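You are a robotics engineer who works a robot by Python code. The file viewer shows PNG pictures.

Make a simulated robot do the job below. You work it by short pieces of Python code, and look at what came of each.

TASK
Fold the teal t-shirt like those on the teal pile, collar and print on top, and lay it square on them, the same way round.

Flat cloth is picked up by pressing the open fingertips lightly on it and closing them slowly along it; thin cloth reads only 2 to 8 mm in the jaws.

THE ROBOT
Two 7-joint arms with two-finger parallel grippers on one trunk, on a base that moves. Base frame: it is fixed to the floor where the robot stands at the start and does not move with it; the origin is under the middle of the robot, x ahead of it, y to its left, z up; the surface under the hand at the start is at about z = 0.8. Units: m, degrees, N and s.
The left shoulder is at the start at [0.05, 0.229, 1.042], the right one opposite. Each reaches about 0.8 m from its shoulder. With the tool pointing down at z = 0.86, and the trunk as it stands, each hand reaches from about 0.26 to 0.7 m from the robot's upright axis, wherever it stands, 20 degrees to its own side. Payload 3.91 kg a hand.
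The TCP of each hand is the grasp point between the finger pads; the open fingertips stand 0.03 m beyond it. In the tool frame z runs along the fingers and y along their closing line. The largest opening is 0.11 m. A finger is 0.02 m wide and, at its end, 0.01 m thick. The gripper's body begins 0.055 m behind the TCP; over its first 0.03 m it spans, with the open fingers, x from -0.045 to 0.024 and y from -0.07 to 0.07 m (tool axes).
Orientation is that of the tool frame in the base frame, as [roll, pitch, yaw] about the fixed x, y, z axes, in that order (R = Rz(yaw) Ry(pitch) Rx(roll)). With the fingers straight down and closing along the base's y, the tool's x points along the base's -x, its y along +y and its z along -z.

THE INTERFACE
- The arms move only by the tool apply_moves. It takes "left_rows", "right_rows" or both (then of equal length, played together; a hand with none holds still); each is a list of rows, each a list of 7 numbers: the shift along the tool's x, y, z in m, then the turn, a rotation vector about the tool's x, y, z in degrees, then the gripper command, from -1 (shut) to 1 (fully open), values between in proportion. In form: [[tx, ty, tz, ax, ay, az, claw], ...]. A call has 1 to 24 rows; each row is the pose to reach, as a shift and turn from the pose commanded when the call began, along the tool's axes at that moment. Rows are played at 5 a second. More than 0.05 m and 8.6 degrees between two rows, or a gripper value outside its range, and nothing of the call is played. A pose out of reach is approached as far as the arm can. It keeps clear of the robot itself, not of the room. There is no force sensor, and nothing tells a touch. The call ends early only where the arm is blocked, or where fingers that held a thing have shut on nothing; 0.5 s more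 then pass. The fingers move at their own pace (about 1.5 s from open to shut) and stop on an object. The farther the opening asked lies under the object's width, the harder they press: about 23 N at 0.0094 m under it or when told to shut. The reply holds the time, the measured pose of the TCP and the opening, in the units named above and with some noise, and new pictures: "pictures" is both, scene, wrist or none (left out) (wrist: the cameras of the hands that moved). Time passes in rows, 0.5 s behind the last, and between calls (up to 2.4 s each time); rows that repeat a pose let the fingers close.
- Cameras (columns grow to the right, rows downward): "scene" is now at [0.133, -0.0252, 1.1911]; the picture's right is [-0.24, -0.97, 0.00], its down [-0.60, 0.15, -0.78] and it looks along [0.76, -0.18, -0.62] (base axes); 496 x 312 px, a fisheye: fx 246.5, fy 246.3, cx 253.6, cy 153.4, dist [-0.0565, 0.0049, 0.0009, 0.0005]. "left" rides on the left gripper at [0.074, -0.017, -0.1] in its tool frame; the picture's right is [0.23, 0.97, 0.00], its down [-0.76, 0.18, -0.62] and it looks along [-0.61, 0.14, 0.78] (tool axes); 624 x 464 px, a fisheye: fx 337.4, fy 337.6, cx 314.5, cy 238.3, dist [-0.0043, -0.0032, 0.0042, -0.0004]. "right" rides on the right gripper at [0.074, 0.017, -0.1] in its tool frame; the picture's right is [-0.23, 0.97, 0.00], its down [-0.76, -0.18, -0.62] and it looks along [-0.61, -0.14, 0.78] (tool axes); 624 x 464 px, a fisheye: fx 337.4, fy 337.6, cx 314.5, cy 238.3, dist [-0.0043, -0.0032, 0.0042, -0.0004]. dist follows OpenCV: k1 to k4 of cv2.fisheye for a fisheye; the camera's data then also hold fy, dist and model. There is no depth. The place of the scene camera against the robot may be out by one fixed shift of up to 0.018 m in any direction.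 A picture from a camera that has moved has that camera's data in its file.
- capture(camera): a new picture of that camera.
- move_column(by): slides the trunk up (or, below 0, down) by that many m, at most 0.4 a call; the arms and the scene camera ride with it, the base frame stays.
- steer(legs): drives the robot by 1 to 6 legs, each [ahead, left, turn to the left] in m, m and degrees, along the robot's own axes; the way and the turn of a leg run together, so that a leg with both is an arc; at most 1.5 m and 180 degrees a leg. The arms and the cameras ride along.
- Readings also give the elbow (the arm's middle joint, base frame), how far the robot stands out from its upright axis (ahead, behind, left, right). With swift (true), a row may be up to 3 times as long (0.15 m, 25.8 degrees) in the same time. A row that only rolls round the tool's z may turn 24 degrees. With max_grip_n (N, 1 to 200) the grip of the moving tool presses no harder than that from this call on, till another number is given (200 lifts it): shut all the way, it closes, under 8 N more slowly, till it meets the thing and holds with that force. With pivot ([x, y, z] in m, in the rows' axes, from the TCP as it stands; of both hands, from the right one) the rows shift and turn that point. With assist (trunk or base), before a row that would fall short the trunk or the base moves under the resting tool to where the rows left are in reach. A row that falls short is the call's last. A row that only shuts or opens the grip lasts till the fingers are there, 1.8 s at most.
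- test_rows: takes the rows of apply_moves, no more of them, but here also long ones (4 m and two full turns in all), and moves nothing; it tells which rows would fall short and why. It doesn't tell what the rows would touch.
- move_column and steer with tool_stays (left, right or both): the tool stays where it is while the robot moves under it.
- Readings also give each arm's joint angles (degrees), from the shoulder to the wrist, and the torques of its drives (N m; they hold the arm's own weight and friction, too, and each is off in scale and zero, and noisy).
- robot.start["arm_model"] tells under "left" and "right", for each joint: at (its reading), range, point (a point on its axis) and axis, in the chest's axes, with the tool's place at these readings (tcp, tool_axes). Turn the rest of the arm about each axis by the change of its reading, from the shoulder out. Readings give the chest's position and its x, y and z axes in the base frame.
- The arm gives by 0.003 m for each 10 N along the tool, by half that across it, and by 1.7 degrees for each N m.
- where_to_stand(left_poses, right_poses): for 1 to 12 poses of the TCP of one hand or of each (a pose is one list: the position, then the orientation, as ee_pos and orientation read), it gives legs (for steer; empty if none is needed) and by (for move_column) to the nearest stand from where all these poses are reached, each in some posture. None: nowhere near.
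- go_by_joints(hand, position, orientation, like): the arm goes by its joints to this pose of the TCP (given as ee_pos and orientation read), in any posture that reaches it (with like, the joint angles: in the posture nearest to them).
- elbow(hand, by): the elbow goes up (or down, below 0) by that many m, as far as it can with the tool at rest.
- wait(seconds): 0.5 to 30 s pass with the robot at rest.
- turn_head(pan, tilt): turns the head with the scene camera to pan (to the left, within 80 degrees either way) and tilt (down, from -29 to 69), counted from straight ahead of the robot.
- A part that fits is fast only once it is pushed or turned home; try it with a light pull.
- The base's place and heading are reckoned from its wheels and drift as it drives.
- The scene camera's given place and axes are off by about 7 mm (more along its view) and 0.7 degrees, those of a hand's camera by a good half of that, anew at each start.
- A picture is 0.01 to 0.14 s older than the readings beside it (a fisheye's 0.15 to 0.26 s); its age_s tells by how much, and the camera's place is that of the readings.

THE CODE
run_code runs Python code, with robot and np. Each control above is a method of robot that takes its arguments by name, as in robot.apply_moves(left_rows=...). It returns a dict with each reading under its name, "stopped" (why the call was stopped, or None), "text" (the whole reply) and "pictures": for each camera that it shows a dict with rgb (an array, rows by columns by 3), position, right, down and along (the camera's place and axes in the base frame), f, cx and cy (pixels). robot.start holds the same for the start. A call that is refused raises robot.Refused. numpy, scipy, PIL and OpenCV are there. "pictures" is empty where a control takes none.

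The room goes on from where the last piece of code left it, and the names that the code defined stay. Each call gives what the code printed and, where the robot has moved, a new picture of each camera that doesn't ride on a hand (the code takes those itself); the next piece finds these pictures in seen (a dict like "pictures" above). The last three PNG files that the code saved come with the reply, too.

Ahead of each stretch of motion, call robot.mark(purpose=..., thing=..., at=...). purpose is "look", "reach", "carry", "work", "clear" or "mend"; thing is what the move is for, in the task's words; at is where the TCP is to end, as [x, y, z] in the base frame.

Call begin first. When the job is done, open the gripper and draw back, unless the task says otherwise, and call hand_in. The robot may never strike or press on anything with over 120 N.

Request:
begin()

```text
The code runs in /workdir/runs/start0.
time_s: 0.0
left_ee_pos: [0.5289, 0.0684, 1.0462]
left_orientation: [-179.9, -0.3, 179.6]
left_finger_gap: 0.11
left_joint angles: [119.3, 12.8, -103.6, 62.7, 118.6, -97.5, 48.0]
left_joint torques: [14.09, -0.24, 4.16, -2.46, -0.08, 0.04, -0.02]
left_elbow: [0.3201, 0.279, 1.1881]
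right_ee_pos: [0.3638, -0.2048, 1.0479]
right_orientation: [179.7, 0.2, 179.7]
right_finger_gap: 0.11
right_joint angles: [133.5, 50.8, -104.0, 113.1, -57.4, 97.9, -118.4]
right_joint torques: [9.88, -3.37, 7.5, -1.93, -0.1, -0.09, -0.04]
right_elbow: [0.206, -0.457, 1.184]
trunk travel left (down, up): [-0.262, 0.241]
robot x, y, heading: [0.0022, 0.0047, 0.0]
stands out: [0.58, 0.3, 0.35, 0.52]
chest position: [-0.0, 0.0001, 1.0422]
chest axes: [[1.0, 0.0, 0.0], [0.0, 1.0, 0.0], [0.0, 0.0, 1.0]]
head pan, tilt: [-13.6, 38.3]
at 0 s; pictures: scene
```

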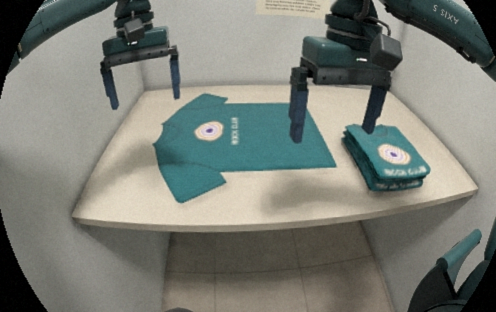

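```python
import numpy as np, cv2
from PIL import Image
print(robot.start.keys())
print(robot.start['text'])
print(robot.start['arm_model'])
P={}
for c in ['scene','left','right']:
    r=robot.capture(camera=c)
    p=r['pictures'][c]; P[c]=p
    print(c,{k:v for k,v in p.items() if k!='rgb'})
    im=Image.fromarray(p['rgb'])
    s=3 if c=='scene' else 2
    im.resize((im.width*s,im.height*s),Image.LANCZOS).save(c+'0.png')
```

```text
dict_keys(['stopped', 'text', 'time_s', 'left_ee_pos', 'left_orientation', 'left_finger_gap', 'left_joint angles', 'left_joint torques', 'left_elbow', 'right_ee_pos', 'right_orientation', 'right_finger_gap', 'right_joint angles', 'right_joint torques', 'right_elbow', 'trunk travel left (down, up)', 'robot x, y, heading', 'stands out', 'chest position', 'chest axes', 'head pan, tilt', 'pictures', 'arm_model'])
time_s: 0.0
left_ee_pos: [0.5289, 0.0684, 1.0462]
left_orientation: [-179.9, -0.3, 179.6]
left_finger_gap: 0.11
left_joint angles: [119.3, 12.8, -103.6, 62.7, 118.6, -97.5, 48.0]
left_joint torques: [14.09, -0.24, 4.16, -2.46, -0.08, 0.04, -0.02]
left_elbow: [0.3201, 0.279, 1.1881]
right_ee_pos: [0.3638, -0.2048, 1.0479]
right_orientation: [179.7, 0.2, 179.7]
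right_finger_gap: 0.11
right_joint angles: [133.5, 50.8, -104.0, 113.1, -57.4, 97.9, -118.4]
right_joint torques: [9.88, -3.37, 7.5, -1.93, -0.1, -0.09, -0.04]
right_elbow: [0.206, -0.457, 1.184]
trunk travel left (down, up): [-0.262, 0.241]
robot x, y, heading: [0.0022, 0.0047, 0.0]
stands out: [0.58, 0.3, 0.35, 0.52]
chest position: [-0.0, 0.0001, 1.0422]
chest axes: [[1.0, 0.0, 0.0], [0.0, 1.0, 0.0], [0.0, 0.0, 1.0]]
head pan, tilt: [-13.6, 38.3]
{'left': {'at': [119.27, 12.79, -103.63, 62.71, 118.62, -97.55, 48.02], 'range': [[-66.0, 170.0], [-23.0, 147.0], [-147.0, 147.0], [2.0, 144.0], [-164.0, 164.0], [-115.0, 115.0], [-172.0, 172.0]], 'point': [[0.05, 0.1646, 0.0], [0.05, 0.229, 0.0], [0.1291, 0.2496, 0.0443], [0.3198, 0.2787, 0.1458], [0.3954, 0.2202, 0.1676], [0.5299, 0.069, 0.194], [0.5295, 0.0689, 0.139]], 'axis': [[0.0, -1.0, 0.0], [-0.4889, 0.0, 0.8723], [-0.8507, -0.2213, -0.4768], [0.4297, 0.2298, -0.8733], [-0.6592, 0.7408, -0.1294], [-0.7476, -0.6641, 0.006], [0.0058, 0.0026, 1.0]], 'slides': [False, False, False, False, False, False, False], 'tcp': [0.5288, 0.0686, 0.004], 'tool_axes': [[-1.0, 0.0064, 0.0058], [0.0064, 1.0, -0.0026], [-0.0058, -0.0026, -1.0]]}, 'right': {'at': [133.47, 50.78, -103.99, 113.1, -57.38, 97.86, -118.4], 'range': [[-66.0, 170.0], [-23.0, 147.0], [-147.0, 147.0], [2.0, 144.0], [-164.0, 164.0], [-115.0, 115.0], [-172.0, 172.0]], 'point': [[0.05, -0.1646, 0.0], [0.05, -0.229, 0.0], [0.0927, -0.3011, 0.0405], [0.2065, -0.4569, 0.1417], [0.2661, -0.383, 0.1662], [0.3629, -0.2058, 0.1955], [0.3632, -0.2055, 0.1405]], 'axis': [[0.0, -1.0, 0.0], [0.688, 0.0, -0.7257], [0.4588, -0.7747, 0.435], [-0.5317, 0.1528, 0.833], [0.4747, 0.8683, 0.1437], [-0.8773, 0.4799, -0.001], [0.0043, 0.0058, -1.0]], 'slides': [False, False, False, False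, False, False, False], 'tcp': [0.3637, -0.2048, 0.0055], 'tool_axes': [[-1.0, 0.0048, -0.0042], [0.0047, 1.0, 0.0058], [0.0043, 0.0058, -1.0]]}}
scene {'position': array([ 0.133 , -0.0252,  1.1911]), 'right': array([-0.2357, -0.9718,  0.    ]), 'down': array([-0.6028,  0.1462, -0.7844]), 'along': array([ 0.7623, -0.1848, -0.6203]), 'f': 246.5, 'cx': 253.6, 'cy': 153.4, 'fy': 246.3, 'dist': array([-0.0565,  0.0049,  0.0009,  0.0005]), 'model': 'fisheye', 'age_s': 0.207}
left {'position': array([0.4559, 0.0517, 1.1462]), 'right': array([-0.2217,  0.9751, -0.0013]), 'down': array([0.7651, 0.1748, 0.6197]), 'along': array([ 0.6046,  0.1364, -0.7848]), 'f': 337.4, 'cx': 314.5, 'cy': 238.3, 'fy': 337.6, 'dist': array([-0.0043, -0.0032,  0.0042, -0.0004]), 'model': 'fisheye', 'age_s': 0.231}
right {'position': array([ 0.2892, -0.1869,  1.1475]), 'right': array([0.2309, 0.9729, 0.0072]), 'down': array([ 0.7573, -0.1843,  0.6266]), 'along': array([ 0.611 , -0.1392, -0.7794]), 'f': 337.4, 'cx': 314.5, 'cy': 238.3, 'fy': 337.6, 'dist': array([-0.0043, -0.0032,  0.0042, -0.0004]), 'model': 'fisheye', 'age_s': 0.201}
at 0 s; pictures: scene0.png, left0.png, right0.png
```

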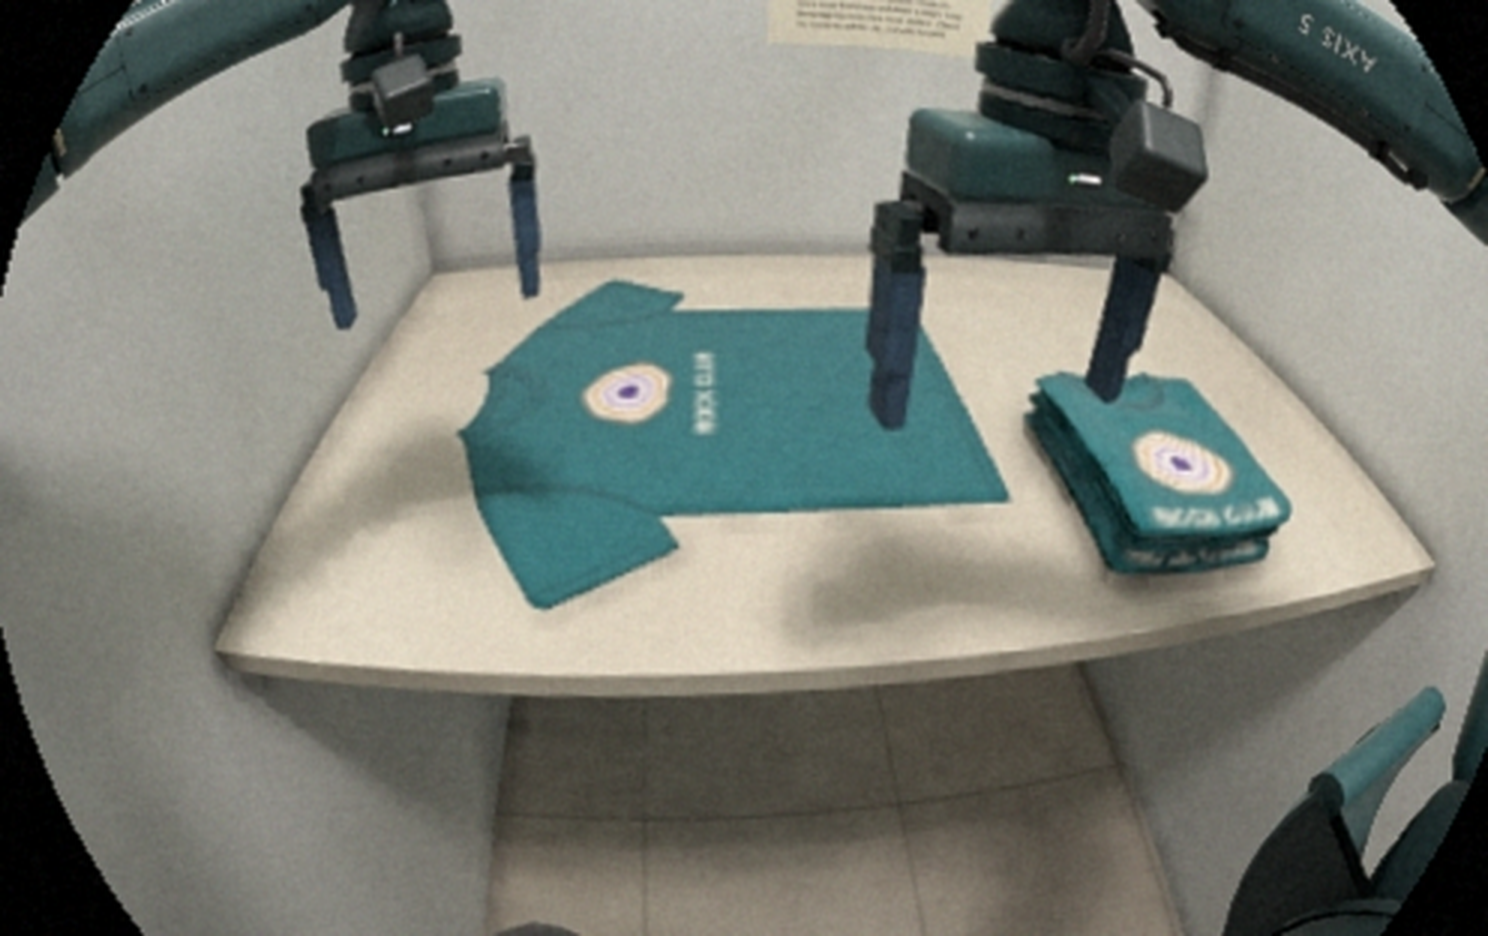

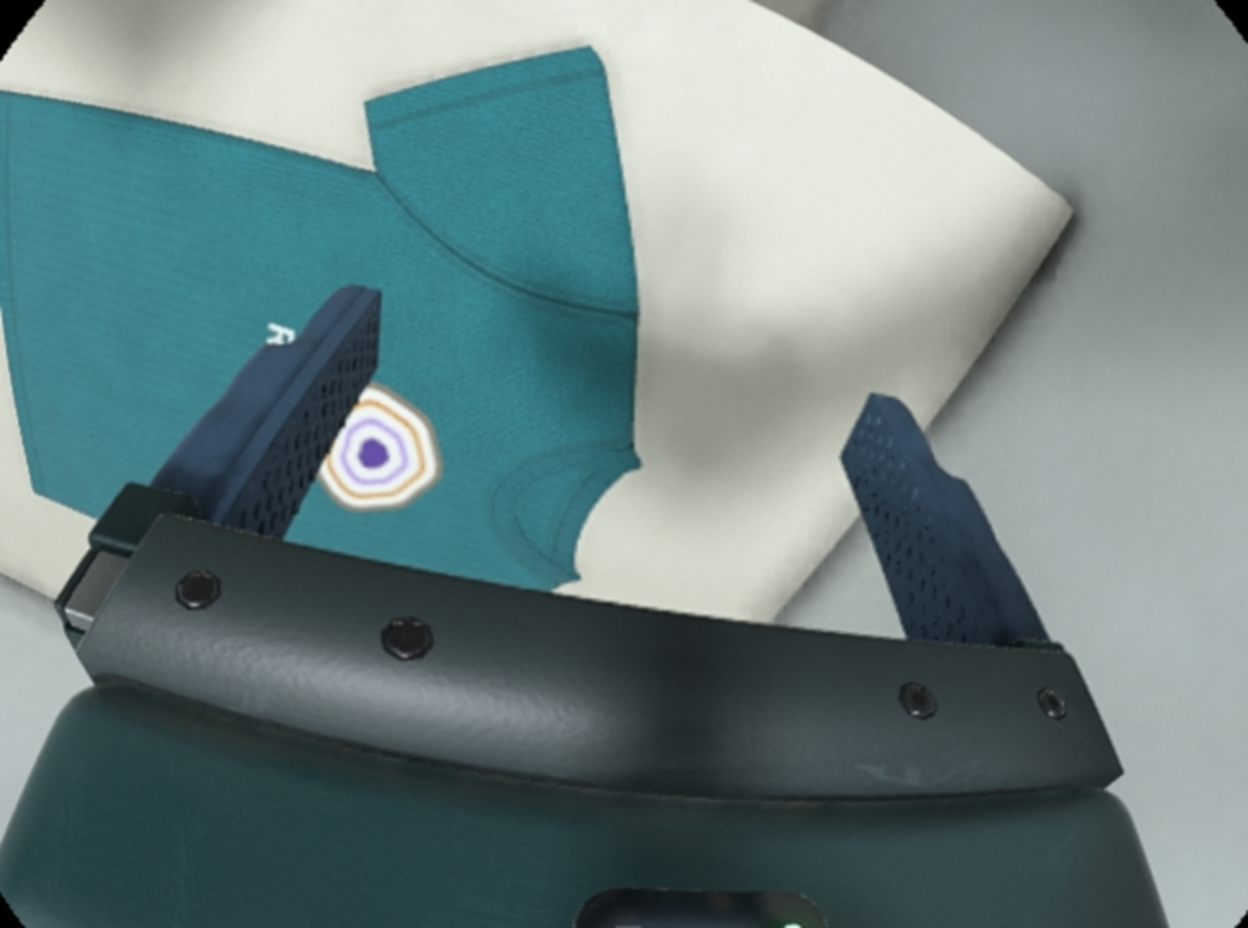

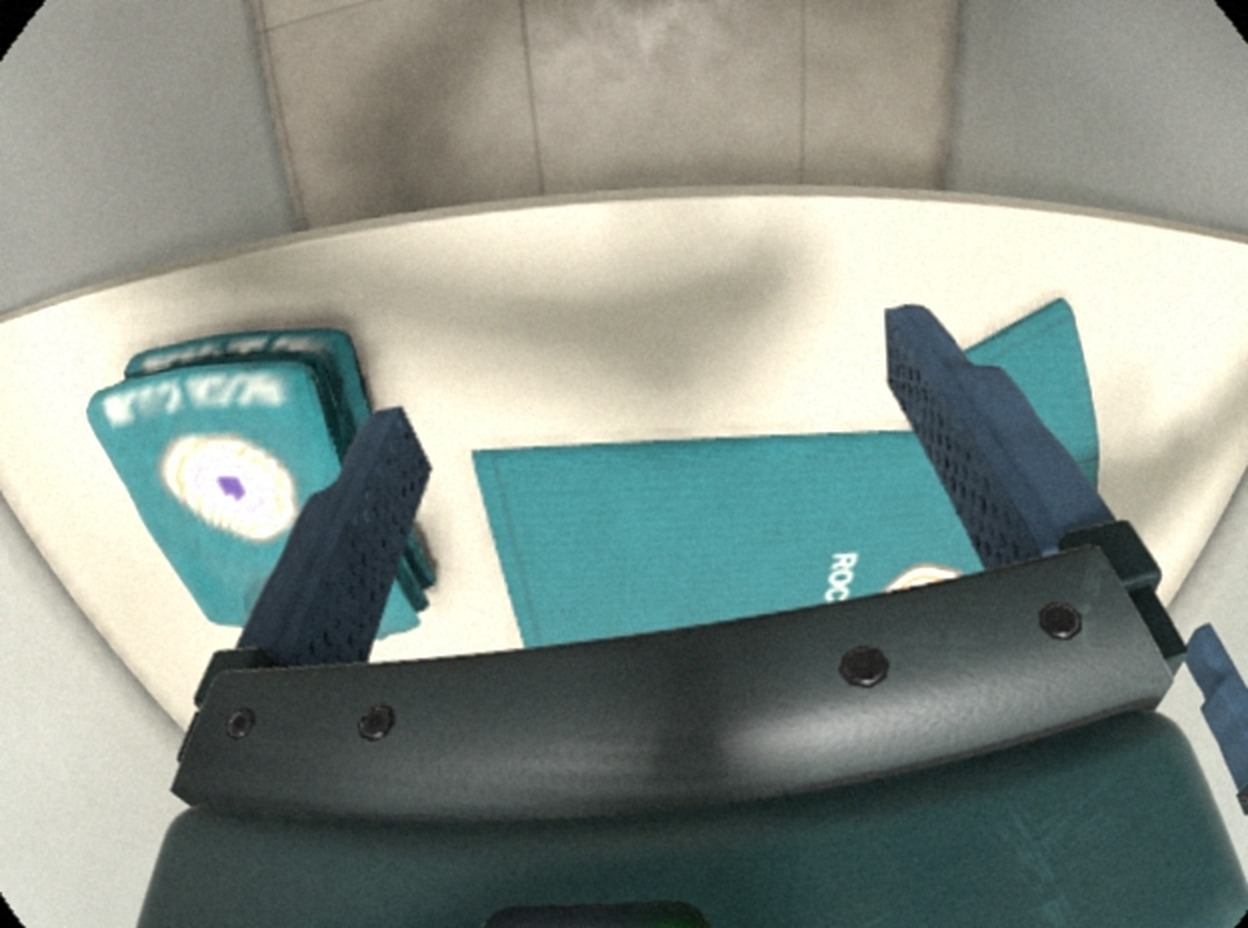

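```python
def proj(p,X):
    X=np.asarray(X,float); d=X-p['position']
    x=d@p['right']; y=d@p['down']; z=d@p['along']
    r=np.hypot(x,y); th=np.arctan2(r,z); k=p['dist']
    td=th*(1+k[0]*th**2+k[1]*th**4+k[2]*th**6+k[3]*th**8)
    s=td/np.maximum(r,1e-9)
    return np.stack([p['f']*x*s+p['cx'],p['fy']*y*s+p['cy']],-1)
def ray(p,u,v):
    a=(u-p['cx'])/p['f']; b=(v-p['cy'])/p['fy']; td=np.hypot(a,b); k=p['dist']; th=td
    for i in range(20):
        th=td/(1+k[0]*th**2+k[1]*th**4+k[2]*th**6+k[3]*th**8)
    s=np.sin(th)/max(td,1e-9)
    return a*s*p['right']+b*s*p['down']+np.cos(th)*p['along']
def onz(p,u,v,z):
    d=ray(p,u,v); return p['position']+d*(z-p['position'][2])/d[2]
def tri(obs):
    A=np.zeros((3,3));b=np.zeros(3)
    for p,u,v in obs:
        d=ray(p,u,v); M=np.eye(3)-np.outer(d,d); A+=M; b+=M@p['position']
    X=np.linalg.solve(A,b)
    return X,[np.linalg.norm(np.cross(X-p['position'],ray(p,u,v))) for p,u,v in obs]
def ortho(p,z=0.8,xr=(0.25,1.1),yr=(-0.75,0.5),res=0.001,name=None,grid=0.05,pts=None):
    xs=np.arange(xr[1],xr[0],-res); ys=np.arange(yr[1],yr[0],-res)
    Y,X=np.meshgrid(ys,xs)
    uv=proj(p,np.stack([X,Y,np.full_like(X,z)],-1)).astype(np.float32)
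    im=cv2.remap(p['rgb'],uv[...,0],uv[...,1],cv2.INTER_CUBIC)
    im=np.ascontiguousarray(im)
    if grid:
        ov=im.copy()
        for x in np.arange(np.ceil(xr[0]/grid)*grid,xr[1],grid):
            r=int(round((xr[1]-x)/res)); cv2.line(ov,(0,r),(im.shape[1],r),(255,255,0),1)
        for y in np.arange(np.ceil(yr[0]/grid)*grid,yr[1],grid):
            c=int(round((yr[1]-y)/res)); cv2.line(ov,(c,0),(c,im.shape[0]),(255,255,0),1)
        im=cv2.addWeighted(im,0.72,ov,0.28,0)
        for x in np.arange(np.ceil(xr[0]/grid)*grid,xr[1],grid):
            r=int(round((xr[1]-x)/res)); cv2.putText(im,'%.2f'%x,(0,r),0,0.42,(255,0,0),1)
        for y in np.arange(np.ceil(yr[0]/grid)*grid,yr[1],grid):
            c=int(round((yr[1]-y)/res)); cv2.putText(im,'%.2f'%y,(c-18,12),0,0.38,(255,0,0),1)
    if pts is not None:
        for q in pts: cv2.circle(im,(int((yr[1]-q[1])/res),int((xr[1]-q[0])/res)),3,(255,0,255),-1)
    if name: Image.fromarray(im).save(name)
    return im
def avgcap(c,n=6):
    ps=[robot.capture(camera=c)['pictures'][c] for i in range(n)]
    p=dict(ps[-1]); p['rgb']=np.mean([q['rgb'].astype(float) for q in ps],0).round().astype(np.uint8); return p
for c in ['scene','left','right']:
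    P[c]=avgcap(c)
    ortho(P[c],name='o_'+c+'.png')
P0=dict(P)
# triangulate
print(tri([(P['scene'],543/3,608/3),(P['left'],595/2,47/2),(P['right'],1064/2,298/2)]))
print(tri([(P['scene'],1008/3,499/3),(P['right'],474/2,451/2)]))
print(tri([(P['scene'],628/3,392/3),(P['left'],373/2,453/2)]))
print(tri([(P['scene'],1181/3,463/3),(P['right'],231/2,487/2)]))
print(tri([(P['scene'],218/3,648/3),(P['left'],1072/2,208/2)]))
```

```text
(array([0.47041564, 0.04094761, 0.81984619]), [np.float64(0.004145388975228612), np.float64(0.0028164998427606734), np.float64(0.003386422749419193)])
(array([ 0.53701784, -0.35216353,  0.77353647]), [np.float64(0.003190657550191398), np.float64(0.003190376439356016)])
(array([ 0.71493137, -0.04473083,  0.82633661]), [np.float64(0.006457892778296837), np.float64(0.006457951643212119)])
(array([ 0.48444059, -0.50859732,  0.82842621]), [np.float64(0.005484669267548709), np.float64(0.005485211378057978)])
(array([0.46651434, 0.3168005 , 0.81400347]), [np.float64(0.004478884500419085), np.float64(0.004478809354823632)])
at 0 s; pictures: o_scene.png, o_left.png, o_right.png
```

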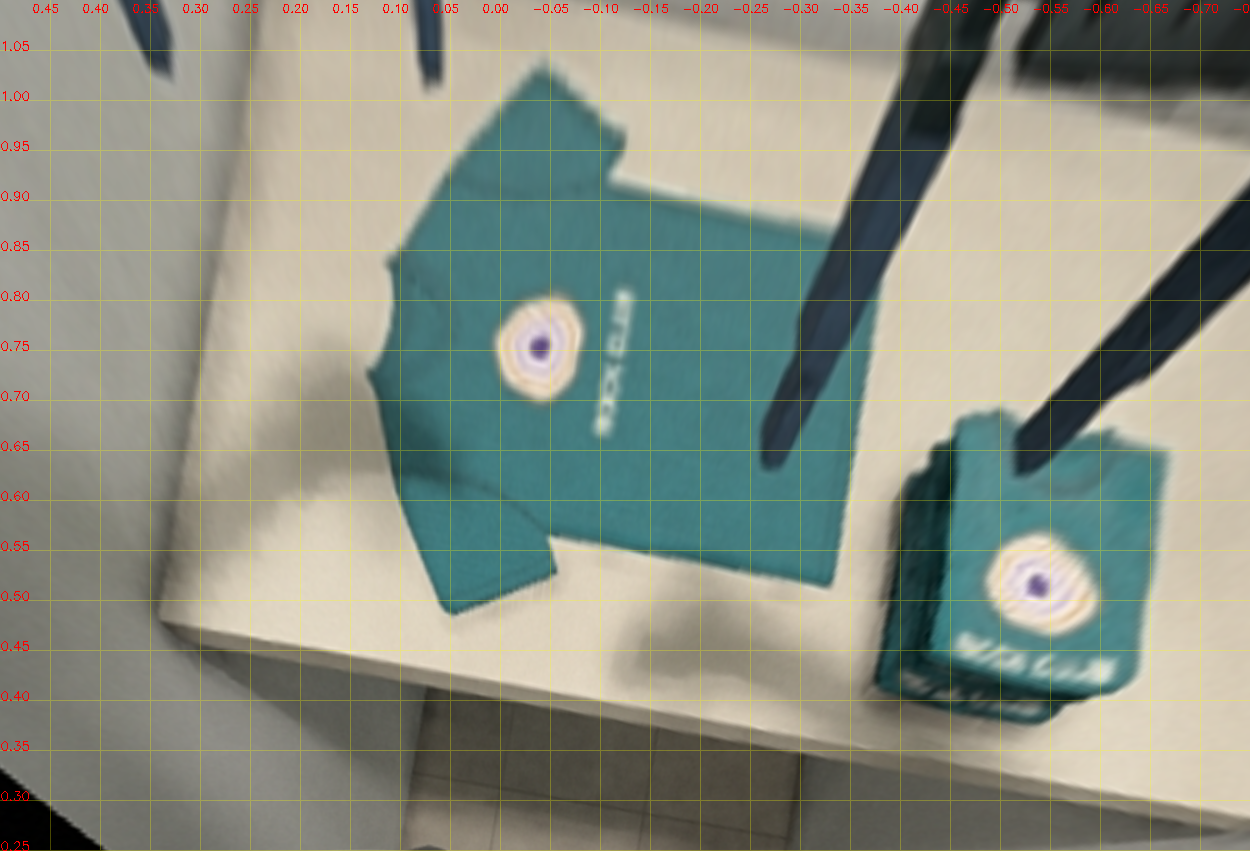

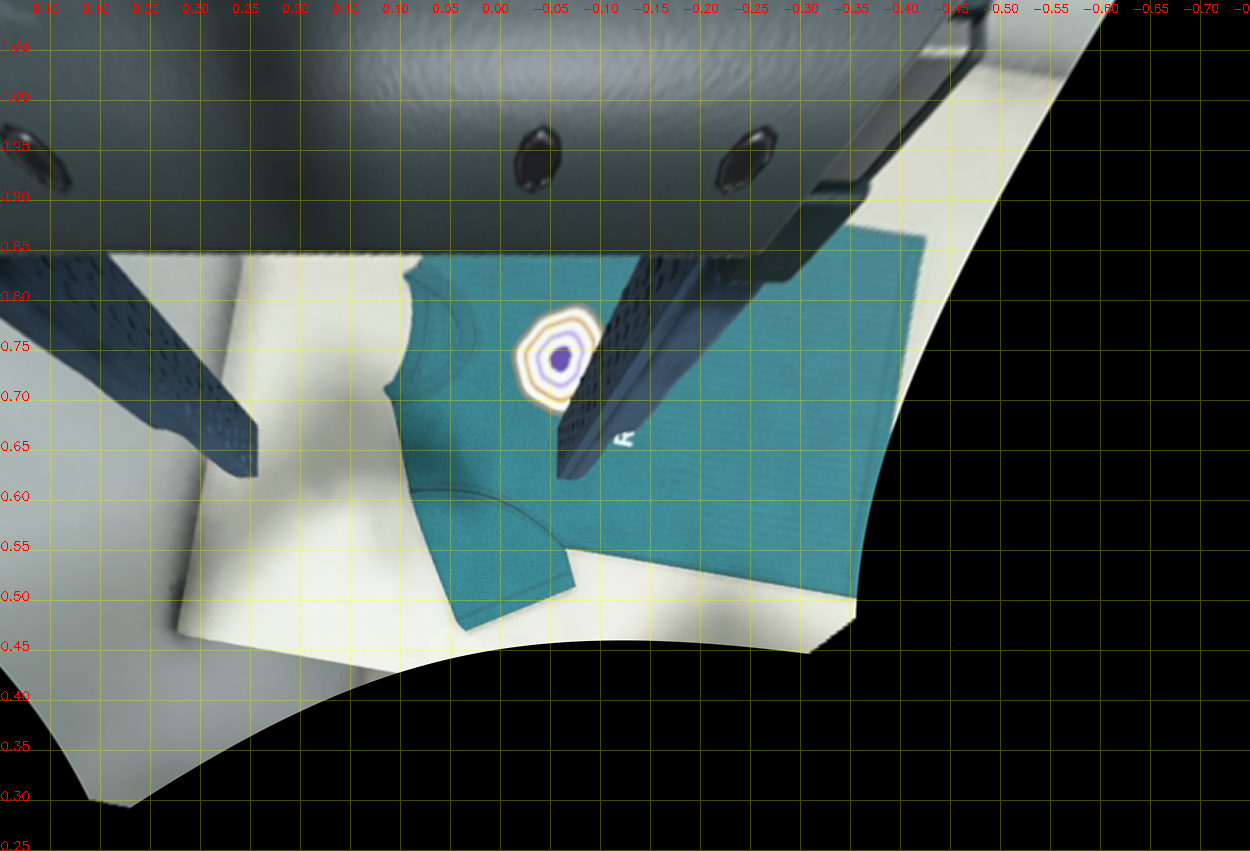

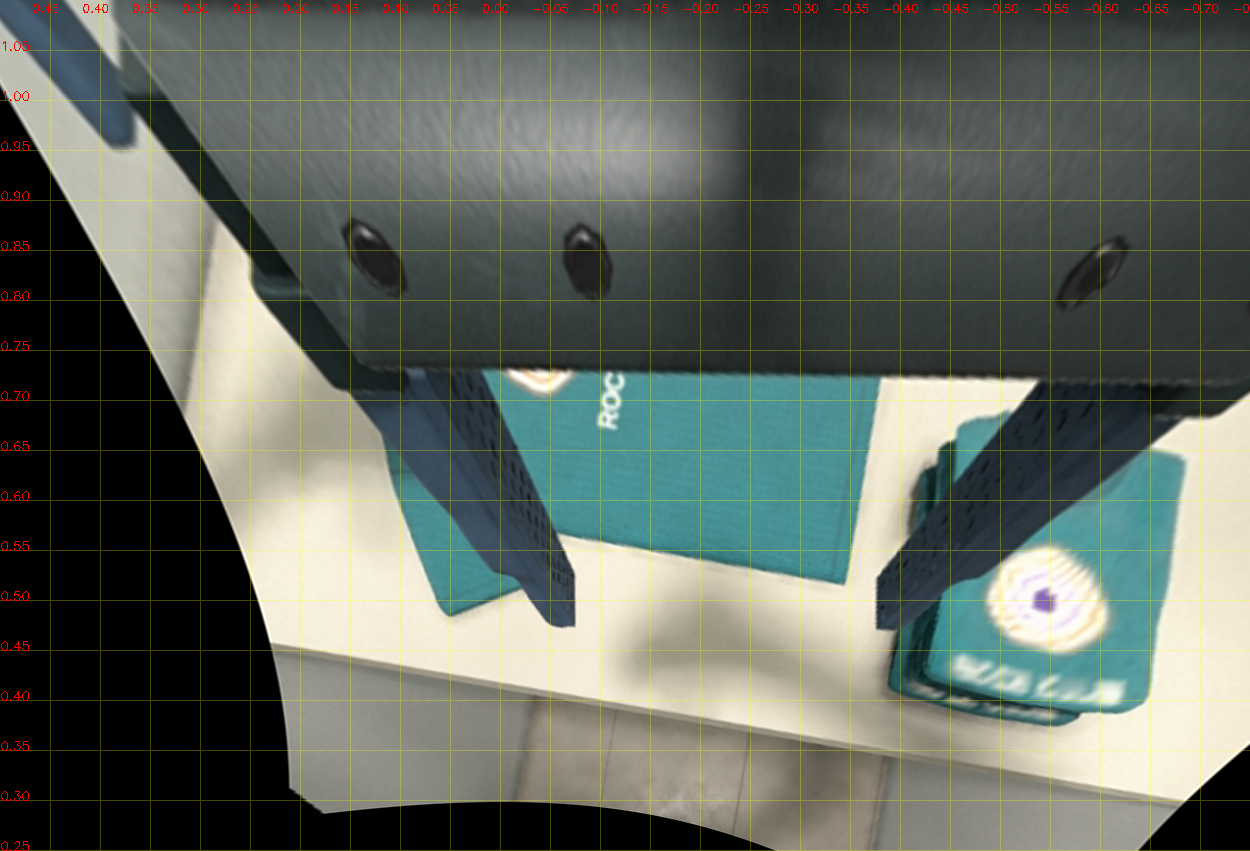

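```python
d=ray(P['scene'],290,0); print(d, np.degrees(np.arctan2(d[1],d[0])), np.degrees(np.arcsin(-d[2])))
robot.mark(purpose='look',thing='notice on the wall above the teal t-shirt',at=[0.364,-0.205,1.048])
r=robot.turn_head(pan=-20,tilt=10)
print(r['text'])
p=avgcap('scene',10)
im=Image.fromarray(p['rgb']); im.resize((im.width*3,im.height*3),Image.LANCZOS).save('s.png')
im.crop((190,40,330,160)).resize((1120,960),Image.LANCZOS).save('s2.png')
```

```text
[ 0.92869847 -0.36984163 -0.02666269] -21.71425237858331 1.5278406367615578
time_s: 1.3
left_ee_pos: [0.5289, 0.0684, 1.0462]
left_orientation: [-179.9, -0.3, 179.6]
left_finger_gap: 0.11
left_joint angles: [119.3, 12.8, -103.6, 62.7, 118.6, -97.5, 48.0]
left_joint torques: [13.83, 0.31, 4.08, -2.49, -0.1, -0.02, 0.02]
left_elbow: [0.3201, 0.279, 1.1881]
right_ee_pos: [0.3638, -0.2048, 1.0479]
right_orientation: [179.7, 0.2, 179.7]
right_finger_gap: 0.11
right_joint angles: [133.5, 50.8, -104.0, 113.1, -57.4, 97.9, -118.4]
right_joint torques: [9.78, -3.45, 7.47, -1.94, -0.06, -0.11, -0.05]
right_elbow: [0.206, -0.457, 1.184]
trunk travel left (down, up): [-0.262, 0.241]
robot x, y, heading: [0.0022, 0.0047, 0.0]
stands out: [0.58, 0.3, 0.35, 0.52]
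chest position: [-0.0, 0.0001, 1.0422]
chest axes: [[1.0, 0.0, 0.0], [0.0, 1.0, 0.0], [0.0, 0.0, 1.0]]
head pan, tilt: [-20.0, 10.1]
at 1 s; pictures: scene, s.png, s2.png
```

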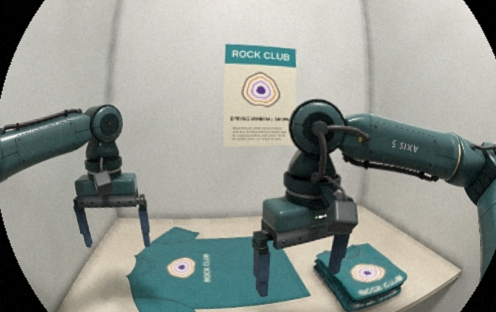

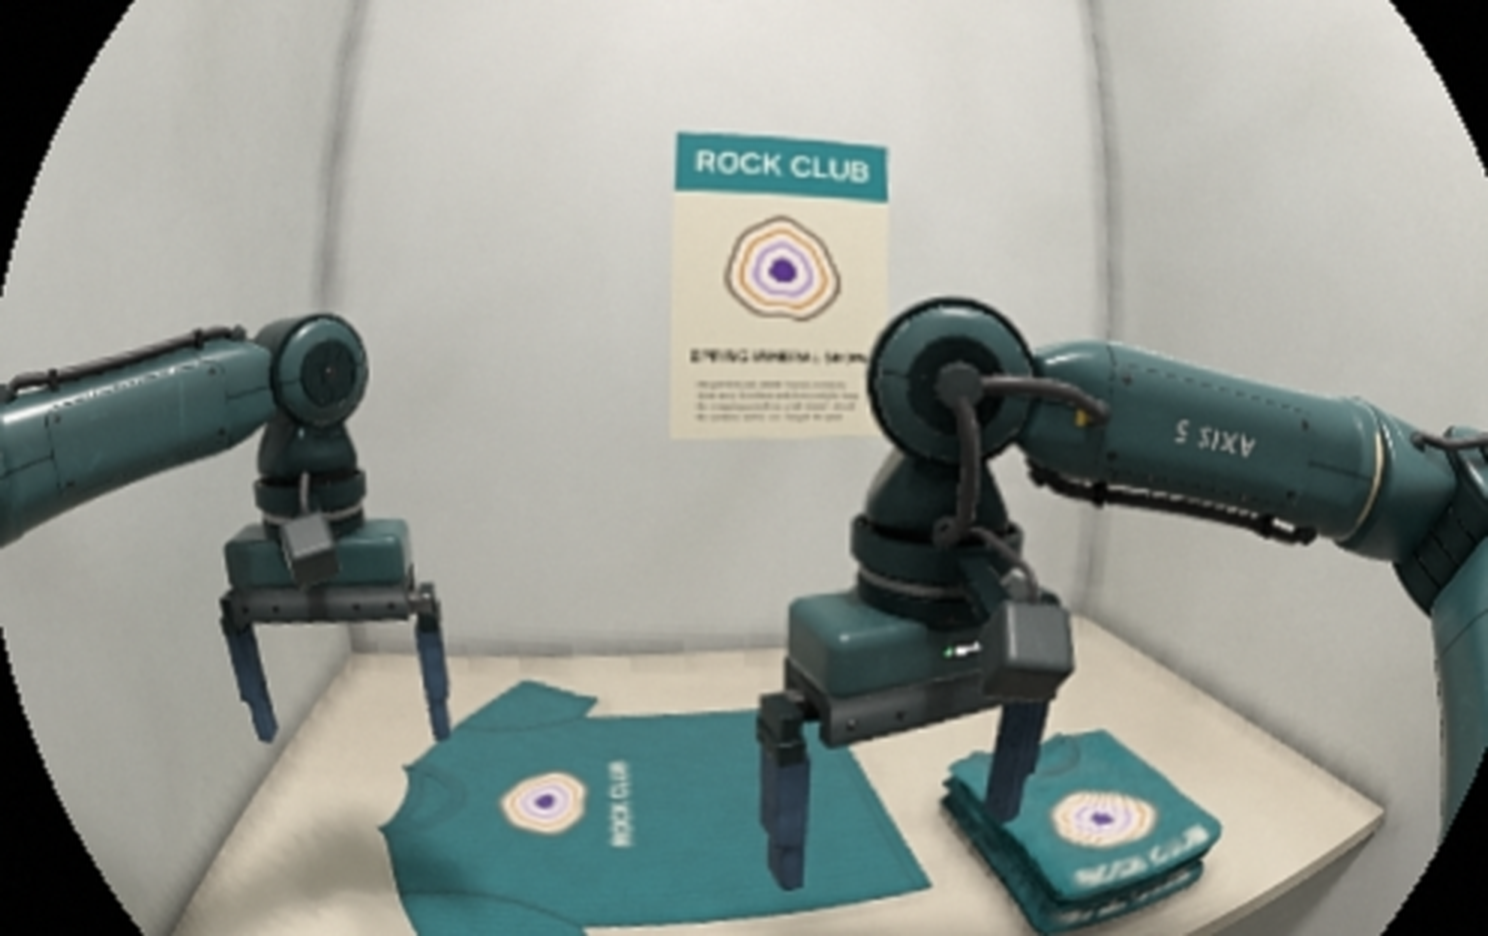

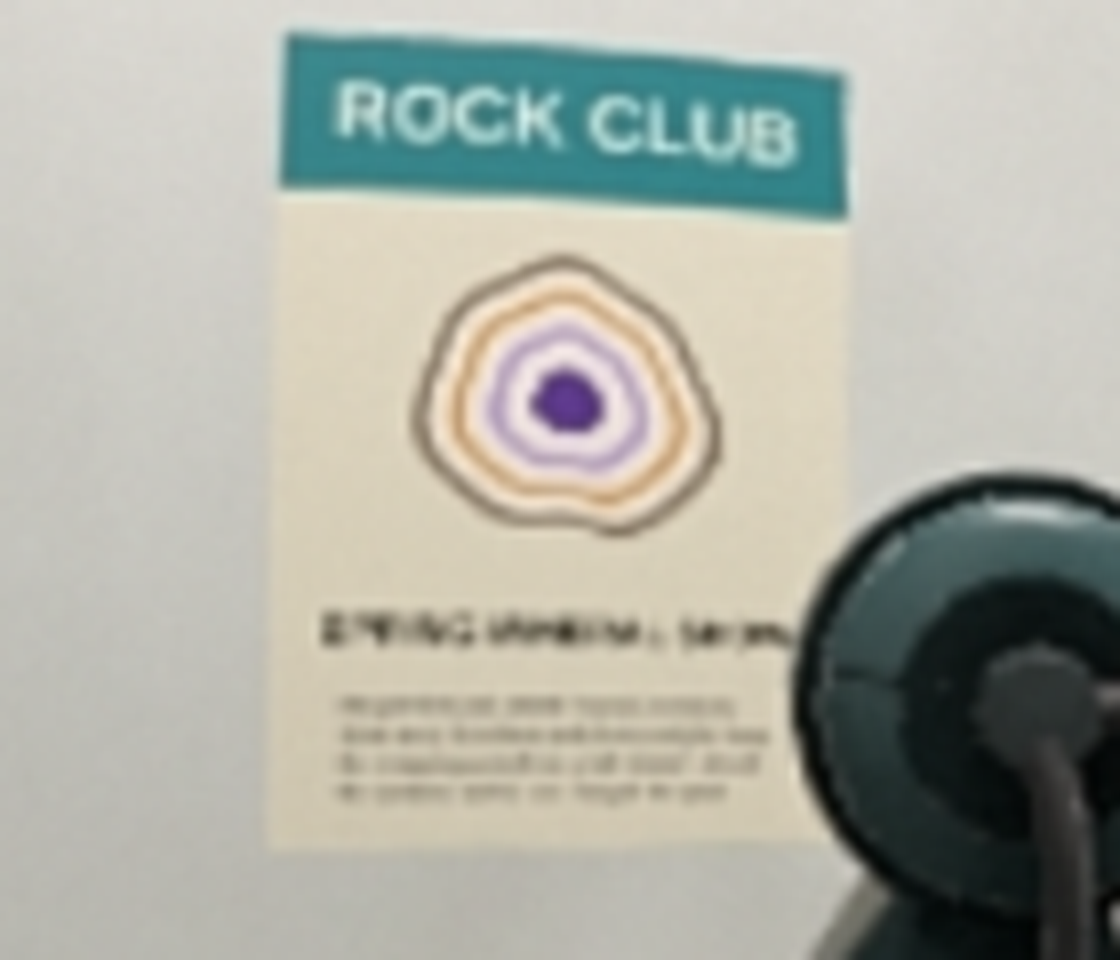

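```python
Ps2=p
ZT=0.818
s=P0['scene']
for n,(u,v) in dict(FL=(218,648),FR=(1434,566),BL=(432,273),BR=(1168,272)).items():
    print(n,onz(s,u/3-0.33,v/3-0.33,ZT).round(3))
for n,(u,v) in dict(FR=(1384,813),BL=(352,655),BR=(1085,618)).items():
    print(n,onz(Ps2,u/3-0.33,v/3-0.33,ZT).round(3))
Image.fromarray(P0['scene']['rgb']).crop((330,110,450,205)).resize((1200,950),Image.BICUBIC).save('a.png')
Image.fromarray(P0['right']['rgb']).crop((30,150,240,330)).resize((1260,1080),Image.BICUBIC).save('b.png')
Image.fromarray(P0['left']['rgb']).crop((150,10,350,310)).resize((800,1200),Image.BICUBIC).save('c.png')
```

```text
FL [0.466 0.321 0.818]
FR [ 0.27  -0.748  0.818]
BL [1.122 0.218 0.818]
BR [ 0.902 -0.857  0.818]
FR [ 0.279 -0.762  0.818]
BL [1.123 0.225 0.818]
BR [ 0.904 -0.861  0.818]
at 1 s; pictures: a.png, b.png, c.png
```

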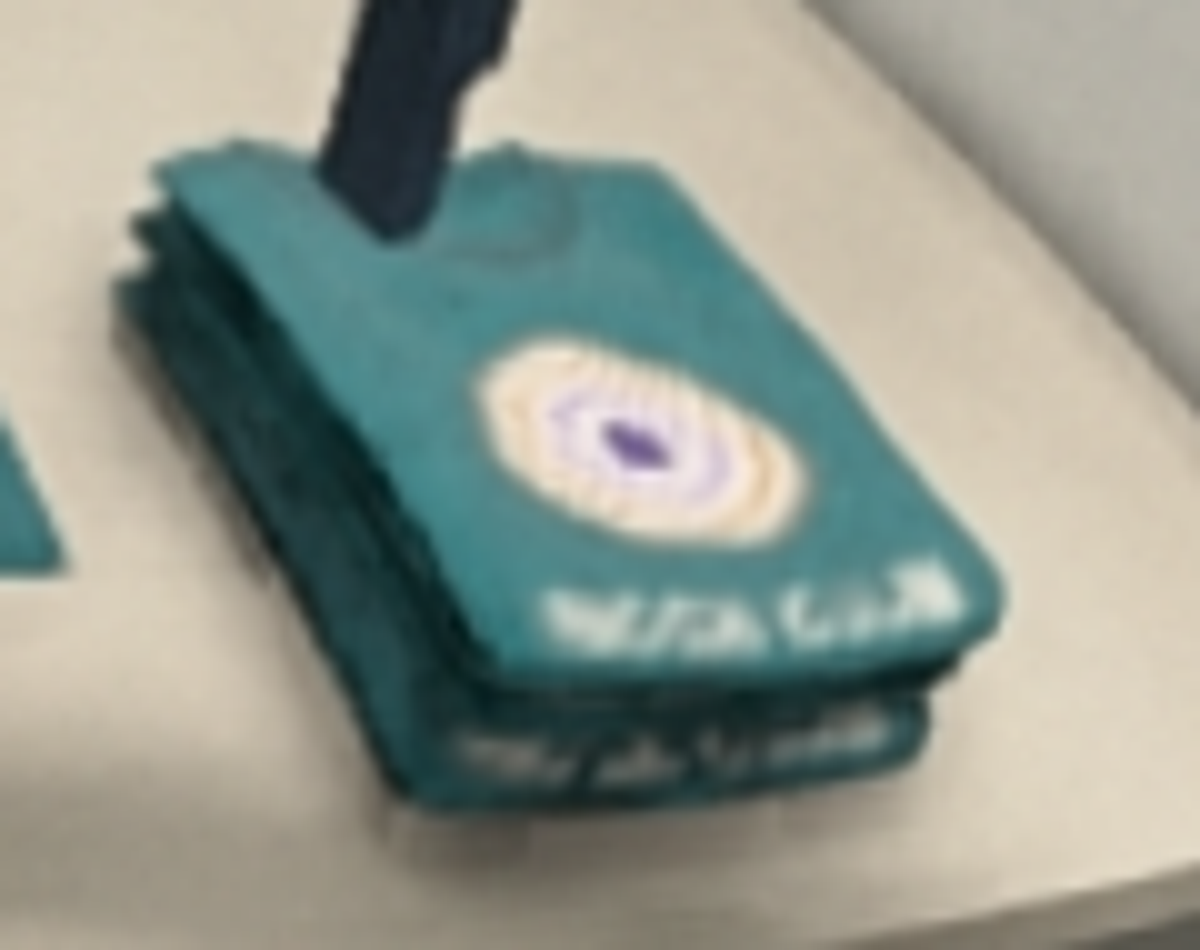

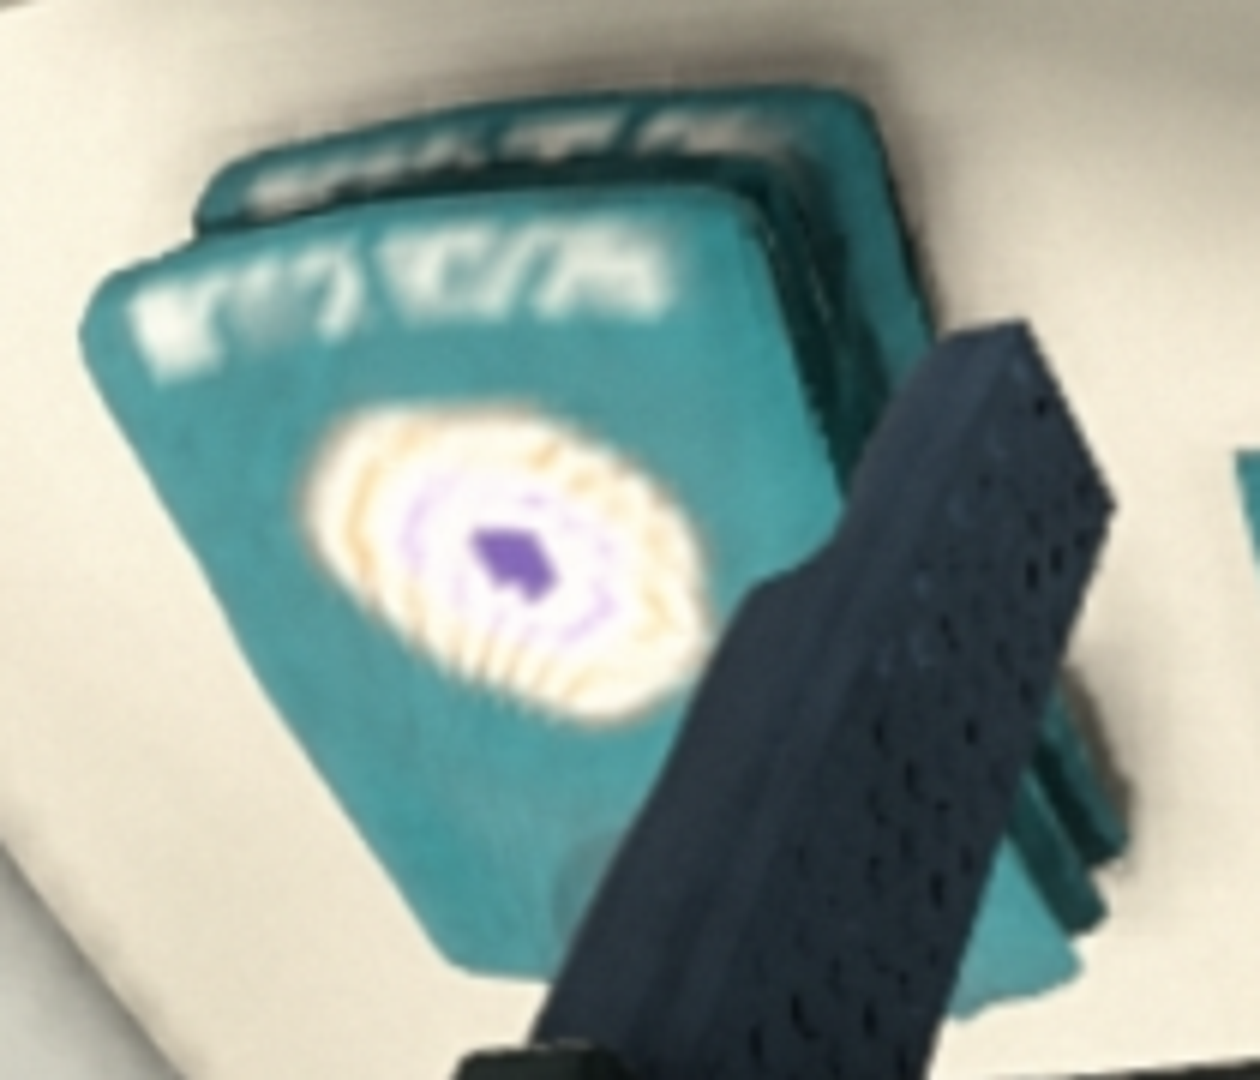

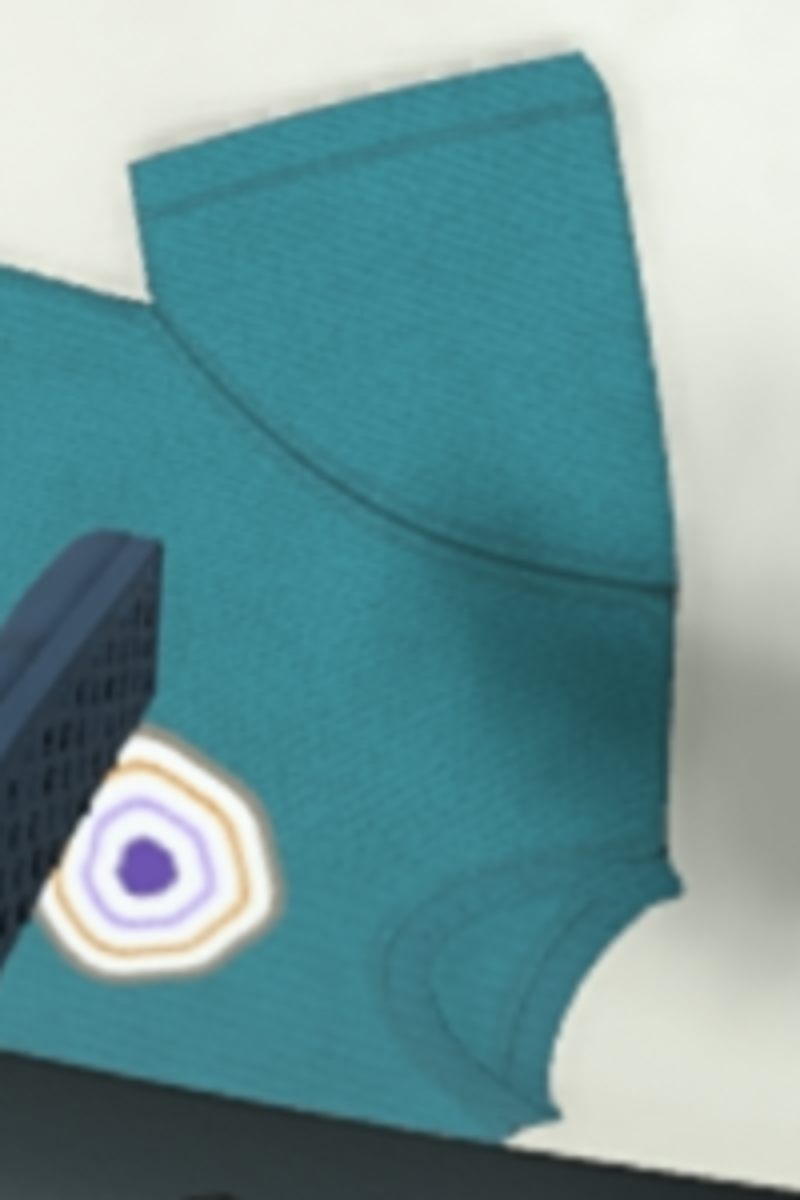

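```python
from scipy.spatial.transform import Rotation as Rot
from scipy.optimize import least_squares
AM=robot.start['arm_model']
def fk(h,q):
    m=AM[h]; R=np.eye(3); t=np.zeros(3); pts=[]
    for i in range(7):
        a=np.array(m['axis'][i]); a=a/np.linalg.norm(a); p=np.array(m['point'][i])
        pts.append(R@p+t)
        Ri=Rot.from_rotvec(a*np.radians(q[i]-m['at'][i])).as_matrix()
        t=R@(p-Ri@p)+t; R=R@Ri
    return R@np.array(m['tcp'])+t, R@np.array(m['tool_axes']).T, np.array(pts)
R0=np.diag([-1.,1,-1])
def Rz(a): return Rot.from_euler('z',a,degrees=True).as_matrix()
def Ry(a): return Rot.from_euler('y',a,degrees=True).as_matrix()
def Rx(a): return Rot.from_euler('x',a,degrees=True).as_matrix()
def swivel(h,pts):
    S,E,W=pts[1],pts[3],pts[5]; n=(W-S)/np.linalg.norm(W-S)
    dn=np.array([0,0,-1.]); dn-=n*(dn@n); dn/=np.linalg.norm(dn)
    out=np.cross(n,dn)*(1 if h=='left' else -1)
    e=E-S
    return np.degrees(np.arctan2(e@out,e@dn))
def ik(h,p,R,sw,q0):
    rg=np.array(AM[h]['range'])
    def f(q):
        t,Rr,pts=fk(h,q)
        return np.r_[(t-p)*10,Rot.from_matrix(Rr@R.T).as_rotvec(),np.radians(swivel(h,pts)-sw)*0.3]
    s=least_squares(f,np.clip(q0,rg[:,0]+.1,rg[:,1]-.1),bounds=(rg[:,0],rg[:,1]),x_scale=50,max_nfev=60)
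    return s.x,np.linalg.norm(s.fun[:6]),fk(h,s.x)[2]
for h in ['left','right']:
    t,R,pts=fk(h,AM[h]['at']); print(h,swivel(h,pts),np.linalg.norm(pts[3]-pts[1]),np.linalg.norm(pts[5]-pts[3]))
def study(name,h,p,yaw,tilt,stand,cz,sws=(20,45,70,100,130)):
    # p in table frame; stand=(u,v,heading rel. table)
    B=Rz(stand[2]); pc=B.T@(np.array(p)-[stand[0],stand[1],cz]); R=B.T@Ry(-tilt)@Rz(yaw)@R0
    print(name,h,pc.round(2))
    for sw in sws:
        q0=np.array(AM[h]['at']); q0[6]=(yaw+20 if h=='left' else 30-yaw-179)
        q,e,pts=ik(h,pc,R,sw,q0)
        E=B@pts[3]+[stand[0],stand[1],cz]
        print('   sw',sw,round(swivel(h,pts)),'err %.3f'%e,q.round(0),'elbow',E.round(2))
st=(0.10,-0.14,0)
for cz in (1.19,):
    study('K1','left',(0.635,0.195,0.848),-90,0,st,cz)
    study('K1','right',(0.635,-0.228,0.848),-90,0,st,cz)
    study('top','left',(0.56,0.195,1.19),-90,30,st,cz)
    study('top','right',(0.56,-0.228,1.19),-90,30,st,cz)
    study('end','left',(0.50,0.195,0.85),-90,40,st,cz)
    study('end','right',(0.50,-0.228,0.85),-90,40,st,cz)
print(robot.test_rows(left_rows=[[0,0.1,0.1,0,0,0,1]])['text'])
```

```text
left 110.71983937623256 0.310676310651456 0.3007313418983795
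right 101.04921564755304 0.3106598622287726 0.3006769196330174
K1 left [ 0.54  0.34 -0.34]
   sw 20 20 err 0.000 [  37.   19.   -7.   71.   20. -107.  -90.] elbow [0.34 0.19 0.97]
   sw 45 45 err 0.000 [ 42.  33. -29.  71.  43. -99. -77.] elbow [0.34 0.25 1.  ]
   sw 70 70 err 0.000 [ 54.  43. -58.  71.  64. -88. -69.] elbow [0.35 0.29 1.06]
   sw 100 100 err 0.000 [ 78.  46. -99.  71.  88. -70. -64.] elbow [0.37 0.3  1.14]
   sw 130 130 err 0.000 [  98.   38. -138.   71.  114.  -53.  -68.] elbow [0.4  0.27 1.21]
K1 right [ 0.54 -0.09 -0.34]
   sw 20 20 err 0.000 [  43.    0.  -29.   68. -160.  106.  -62.] elbow [ 0.37 -0.36  0.97]
   sw 45 45 err 0.000 [  51.   11.  -51.   68. -137.   99.  -50.] elbow [ 0.4  -0.41  1.01]
   sw 70 70 err 0.000 [  64.   17.  -75.   68. -116.   87.  -41.] elbow [ 0.42 -0.44  1.06]
   sw 100 100 err 0.000 [  81.   17. -105.   68.  -92.   71.  -37.] elbow [ 0.45 -0.44  1.14]
   sw 130 130 err 0.000 [  96.    9. -133.   68.  -65.   54.  -41.] elbow [ 0.46 -0.4   1.21]
top left [0.46 0.34 0.  ]
   sw 20 45 err 0.056 [  61.   54.  -17.  114.   68. -115.  -56.] elbow [0.32 0.34 1.12]
   sw 45 48 err 0.008 [  65.   56.  -23.  113.   69. -115.  -54.] elbow [0.32 0.34 1.13]
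   sw 70 70 err 0.000 [ 90.  69. -58. 113.  82. -98. -50.] elbow [0.28 0.37 1.2 ]
   sw 100 100 err 0.000 [ 156.   65. -137.  113.   99.  -73.  -50.] elbow [0.22 0.37 1.31]
   sw 130 108 err 0.034 [ 163.   59. -147.  112.  103.  -68.  -50.] elbow [0.22 0.35 1.35]
top right [ 0.46 -0.09  0.  ]
   sw 20 61 err 0.096 [  83.   25.  -50.  112. -115.  115.  -21.] elbow [ 0.44 -0.48  1.17]
   sw 45 66 err 0.047 [  87.   25.  -54.  111. -113.  115.  -19.] elbow [ 0.44 -0.49  1.19]
   sw 70 70 err 0.000 [  90.   25.  -58.  110. -111.  115.  -17.] elbow [ 0.44 -0.49  1.2 ]
   sw 100 100 err 0.000 [117.  32. -89. 110. -93.  90. -12.] elbow [ 0.39 -0.52  1.31]
   sw 130 130 err 0.000 [ 143.   26. -120.  110.  -75.   66.  -15.] elbow [ 0.33 -0.49  1.41]
end left [ 0.4   0.34 -0.34]
   sw 20 20 err 0.000 [-14.  13.  15. 125.  21. -74. -95.] elbow [0.1  0.16 0.89]
   sw 45 45 err 0.000 [-18.  34.   5. 125.  24. -65. -73.] elbow [0.09 0.26 0.94]
   sw 70 70 err 0.000 [-17.  56.  -8. 125.  23. -56. -49.] elbow [0.12 0.34 1.02]
   sw 100 100 err 0.000 [ 22.  79. -60. 125.  16. -47. -17.] elbow [0.19 0.39 1.12]
   sw 130 121 err 0.007 [ 100.   73. -147.  125.    6.  -43.   10.] elbow [0.25 0.38 1.19]
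end right [ 0.4  -0.09 -0.34]
   sw 20 55 err 0.163 [  35.   32.  -68.  121. -164.   90.  -19.] elbow [ 0.31 -0.52  0.97]
   sw 45 65 err 0.102 [  46.   34.  -82.  121. -164.   89.   -7.] elbow [ 0.34 -0.52  1.01]
   sw 70 77 err 0.040 [  58.   34.  -97.  122. -164.   87.    5.] elbow [ 0.38 -0.52  1.04]
   sw 100 100 err 0.000 [  78.   27. -121.  122. -159.   81.   25.] elbow [ 0.43 -0.5   1.12]
   sw 130 130 err 0.000 [  99.   10. -143.  122. -152.   69.   50.] elbow [ 0.46 -0.41  1.22]
every row is in reach
at 1 s; pictures: scene
```

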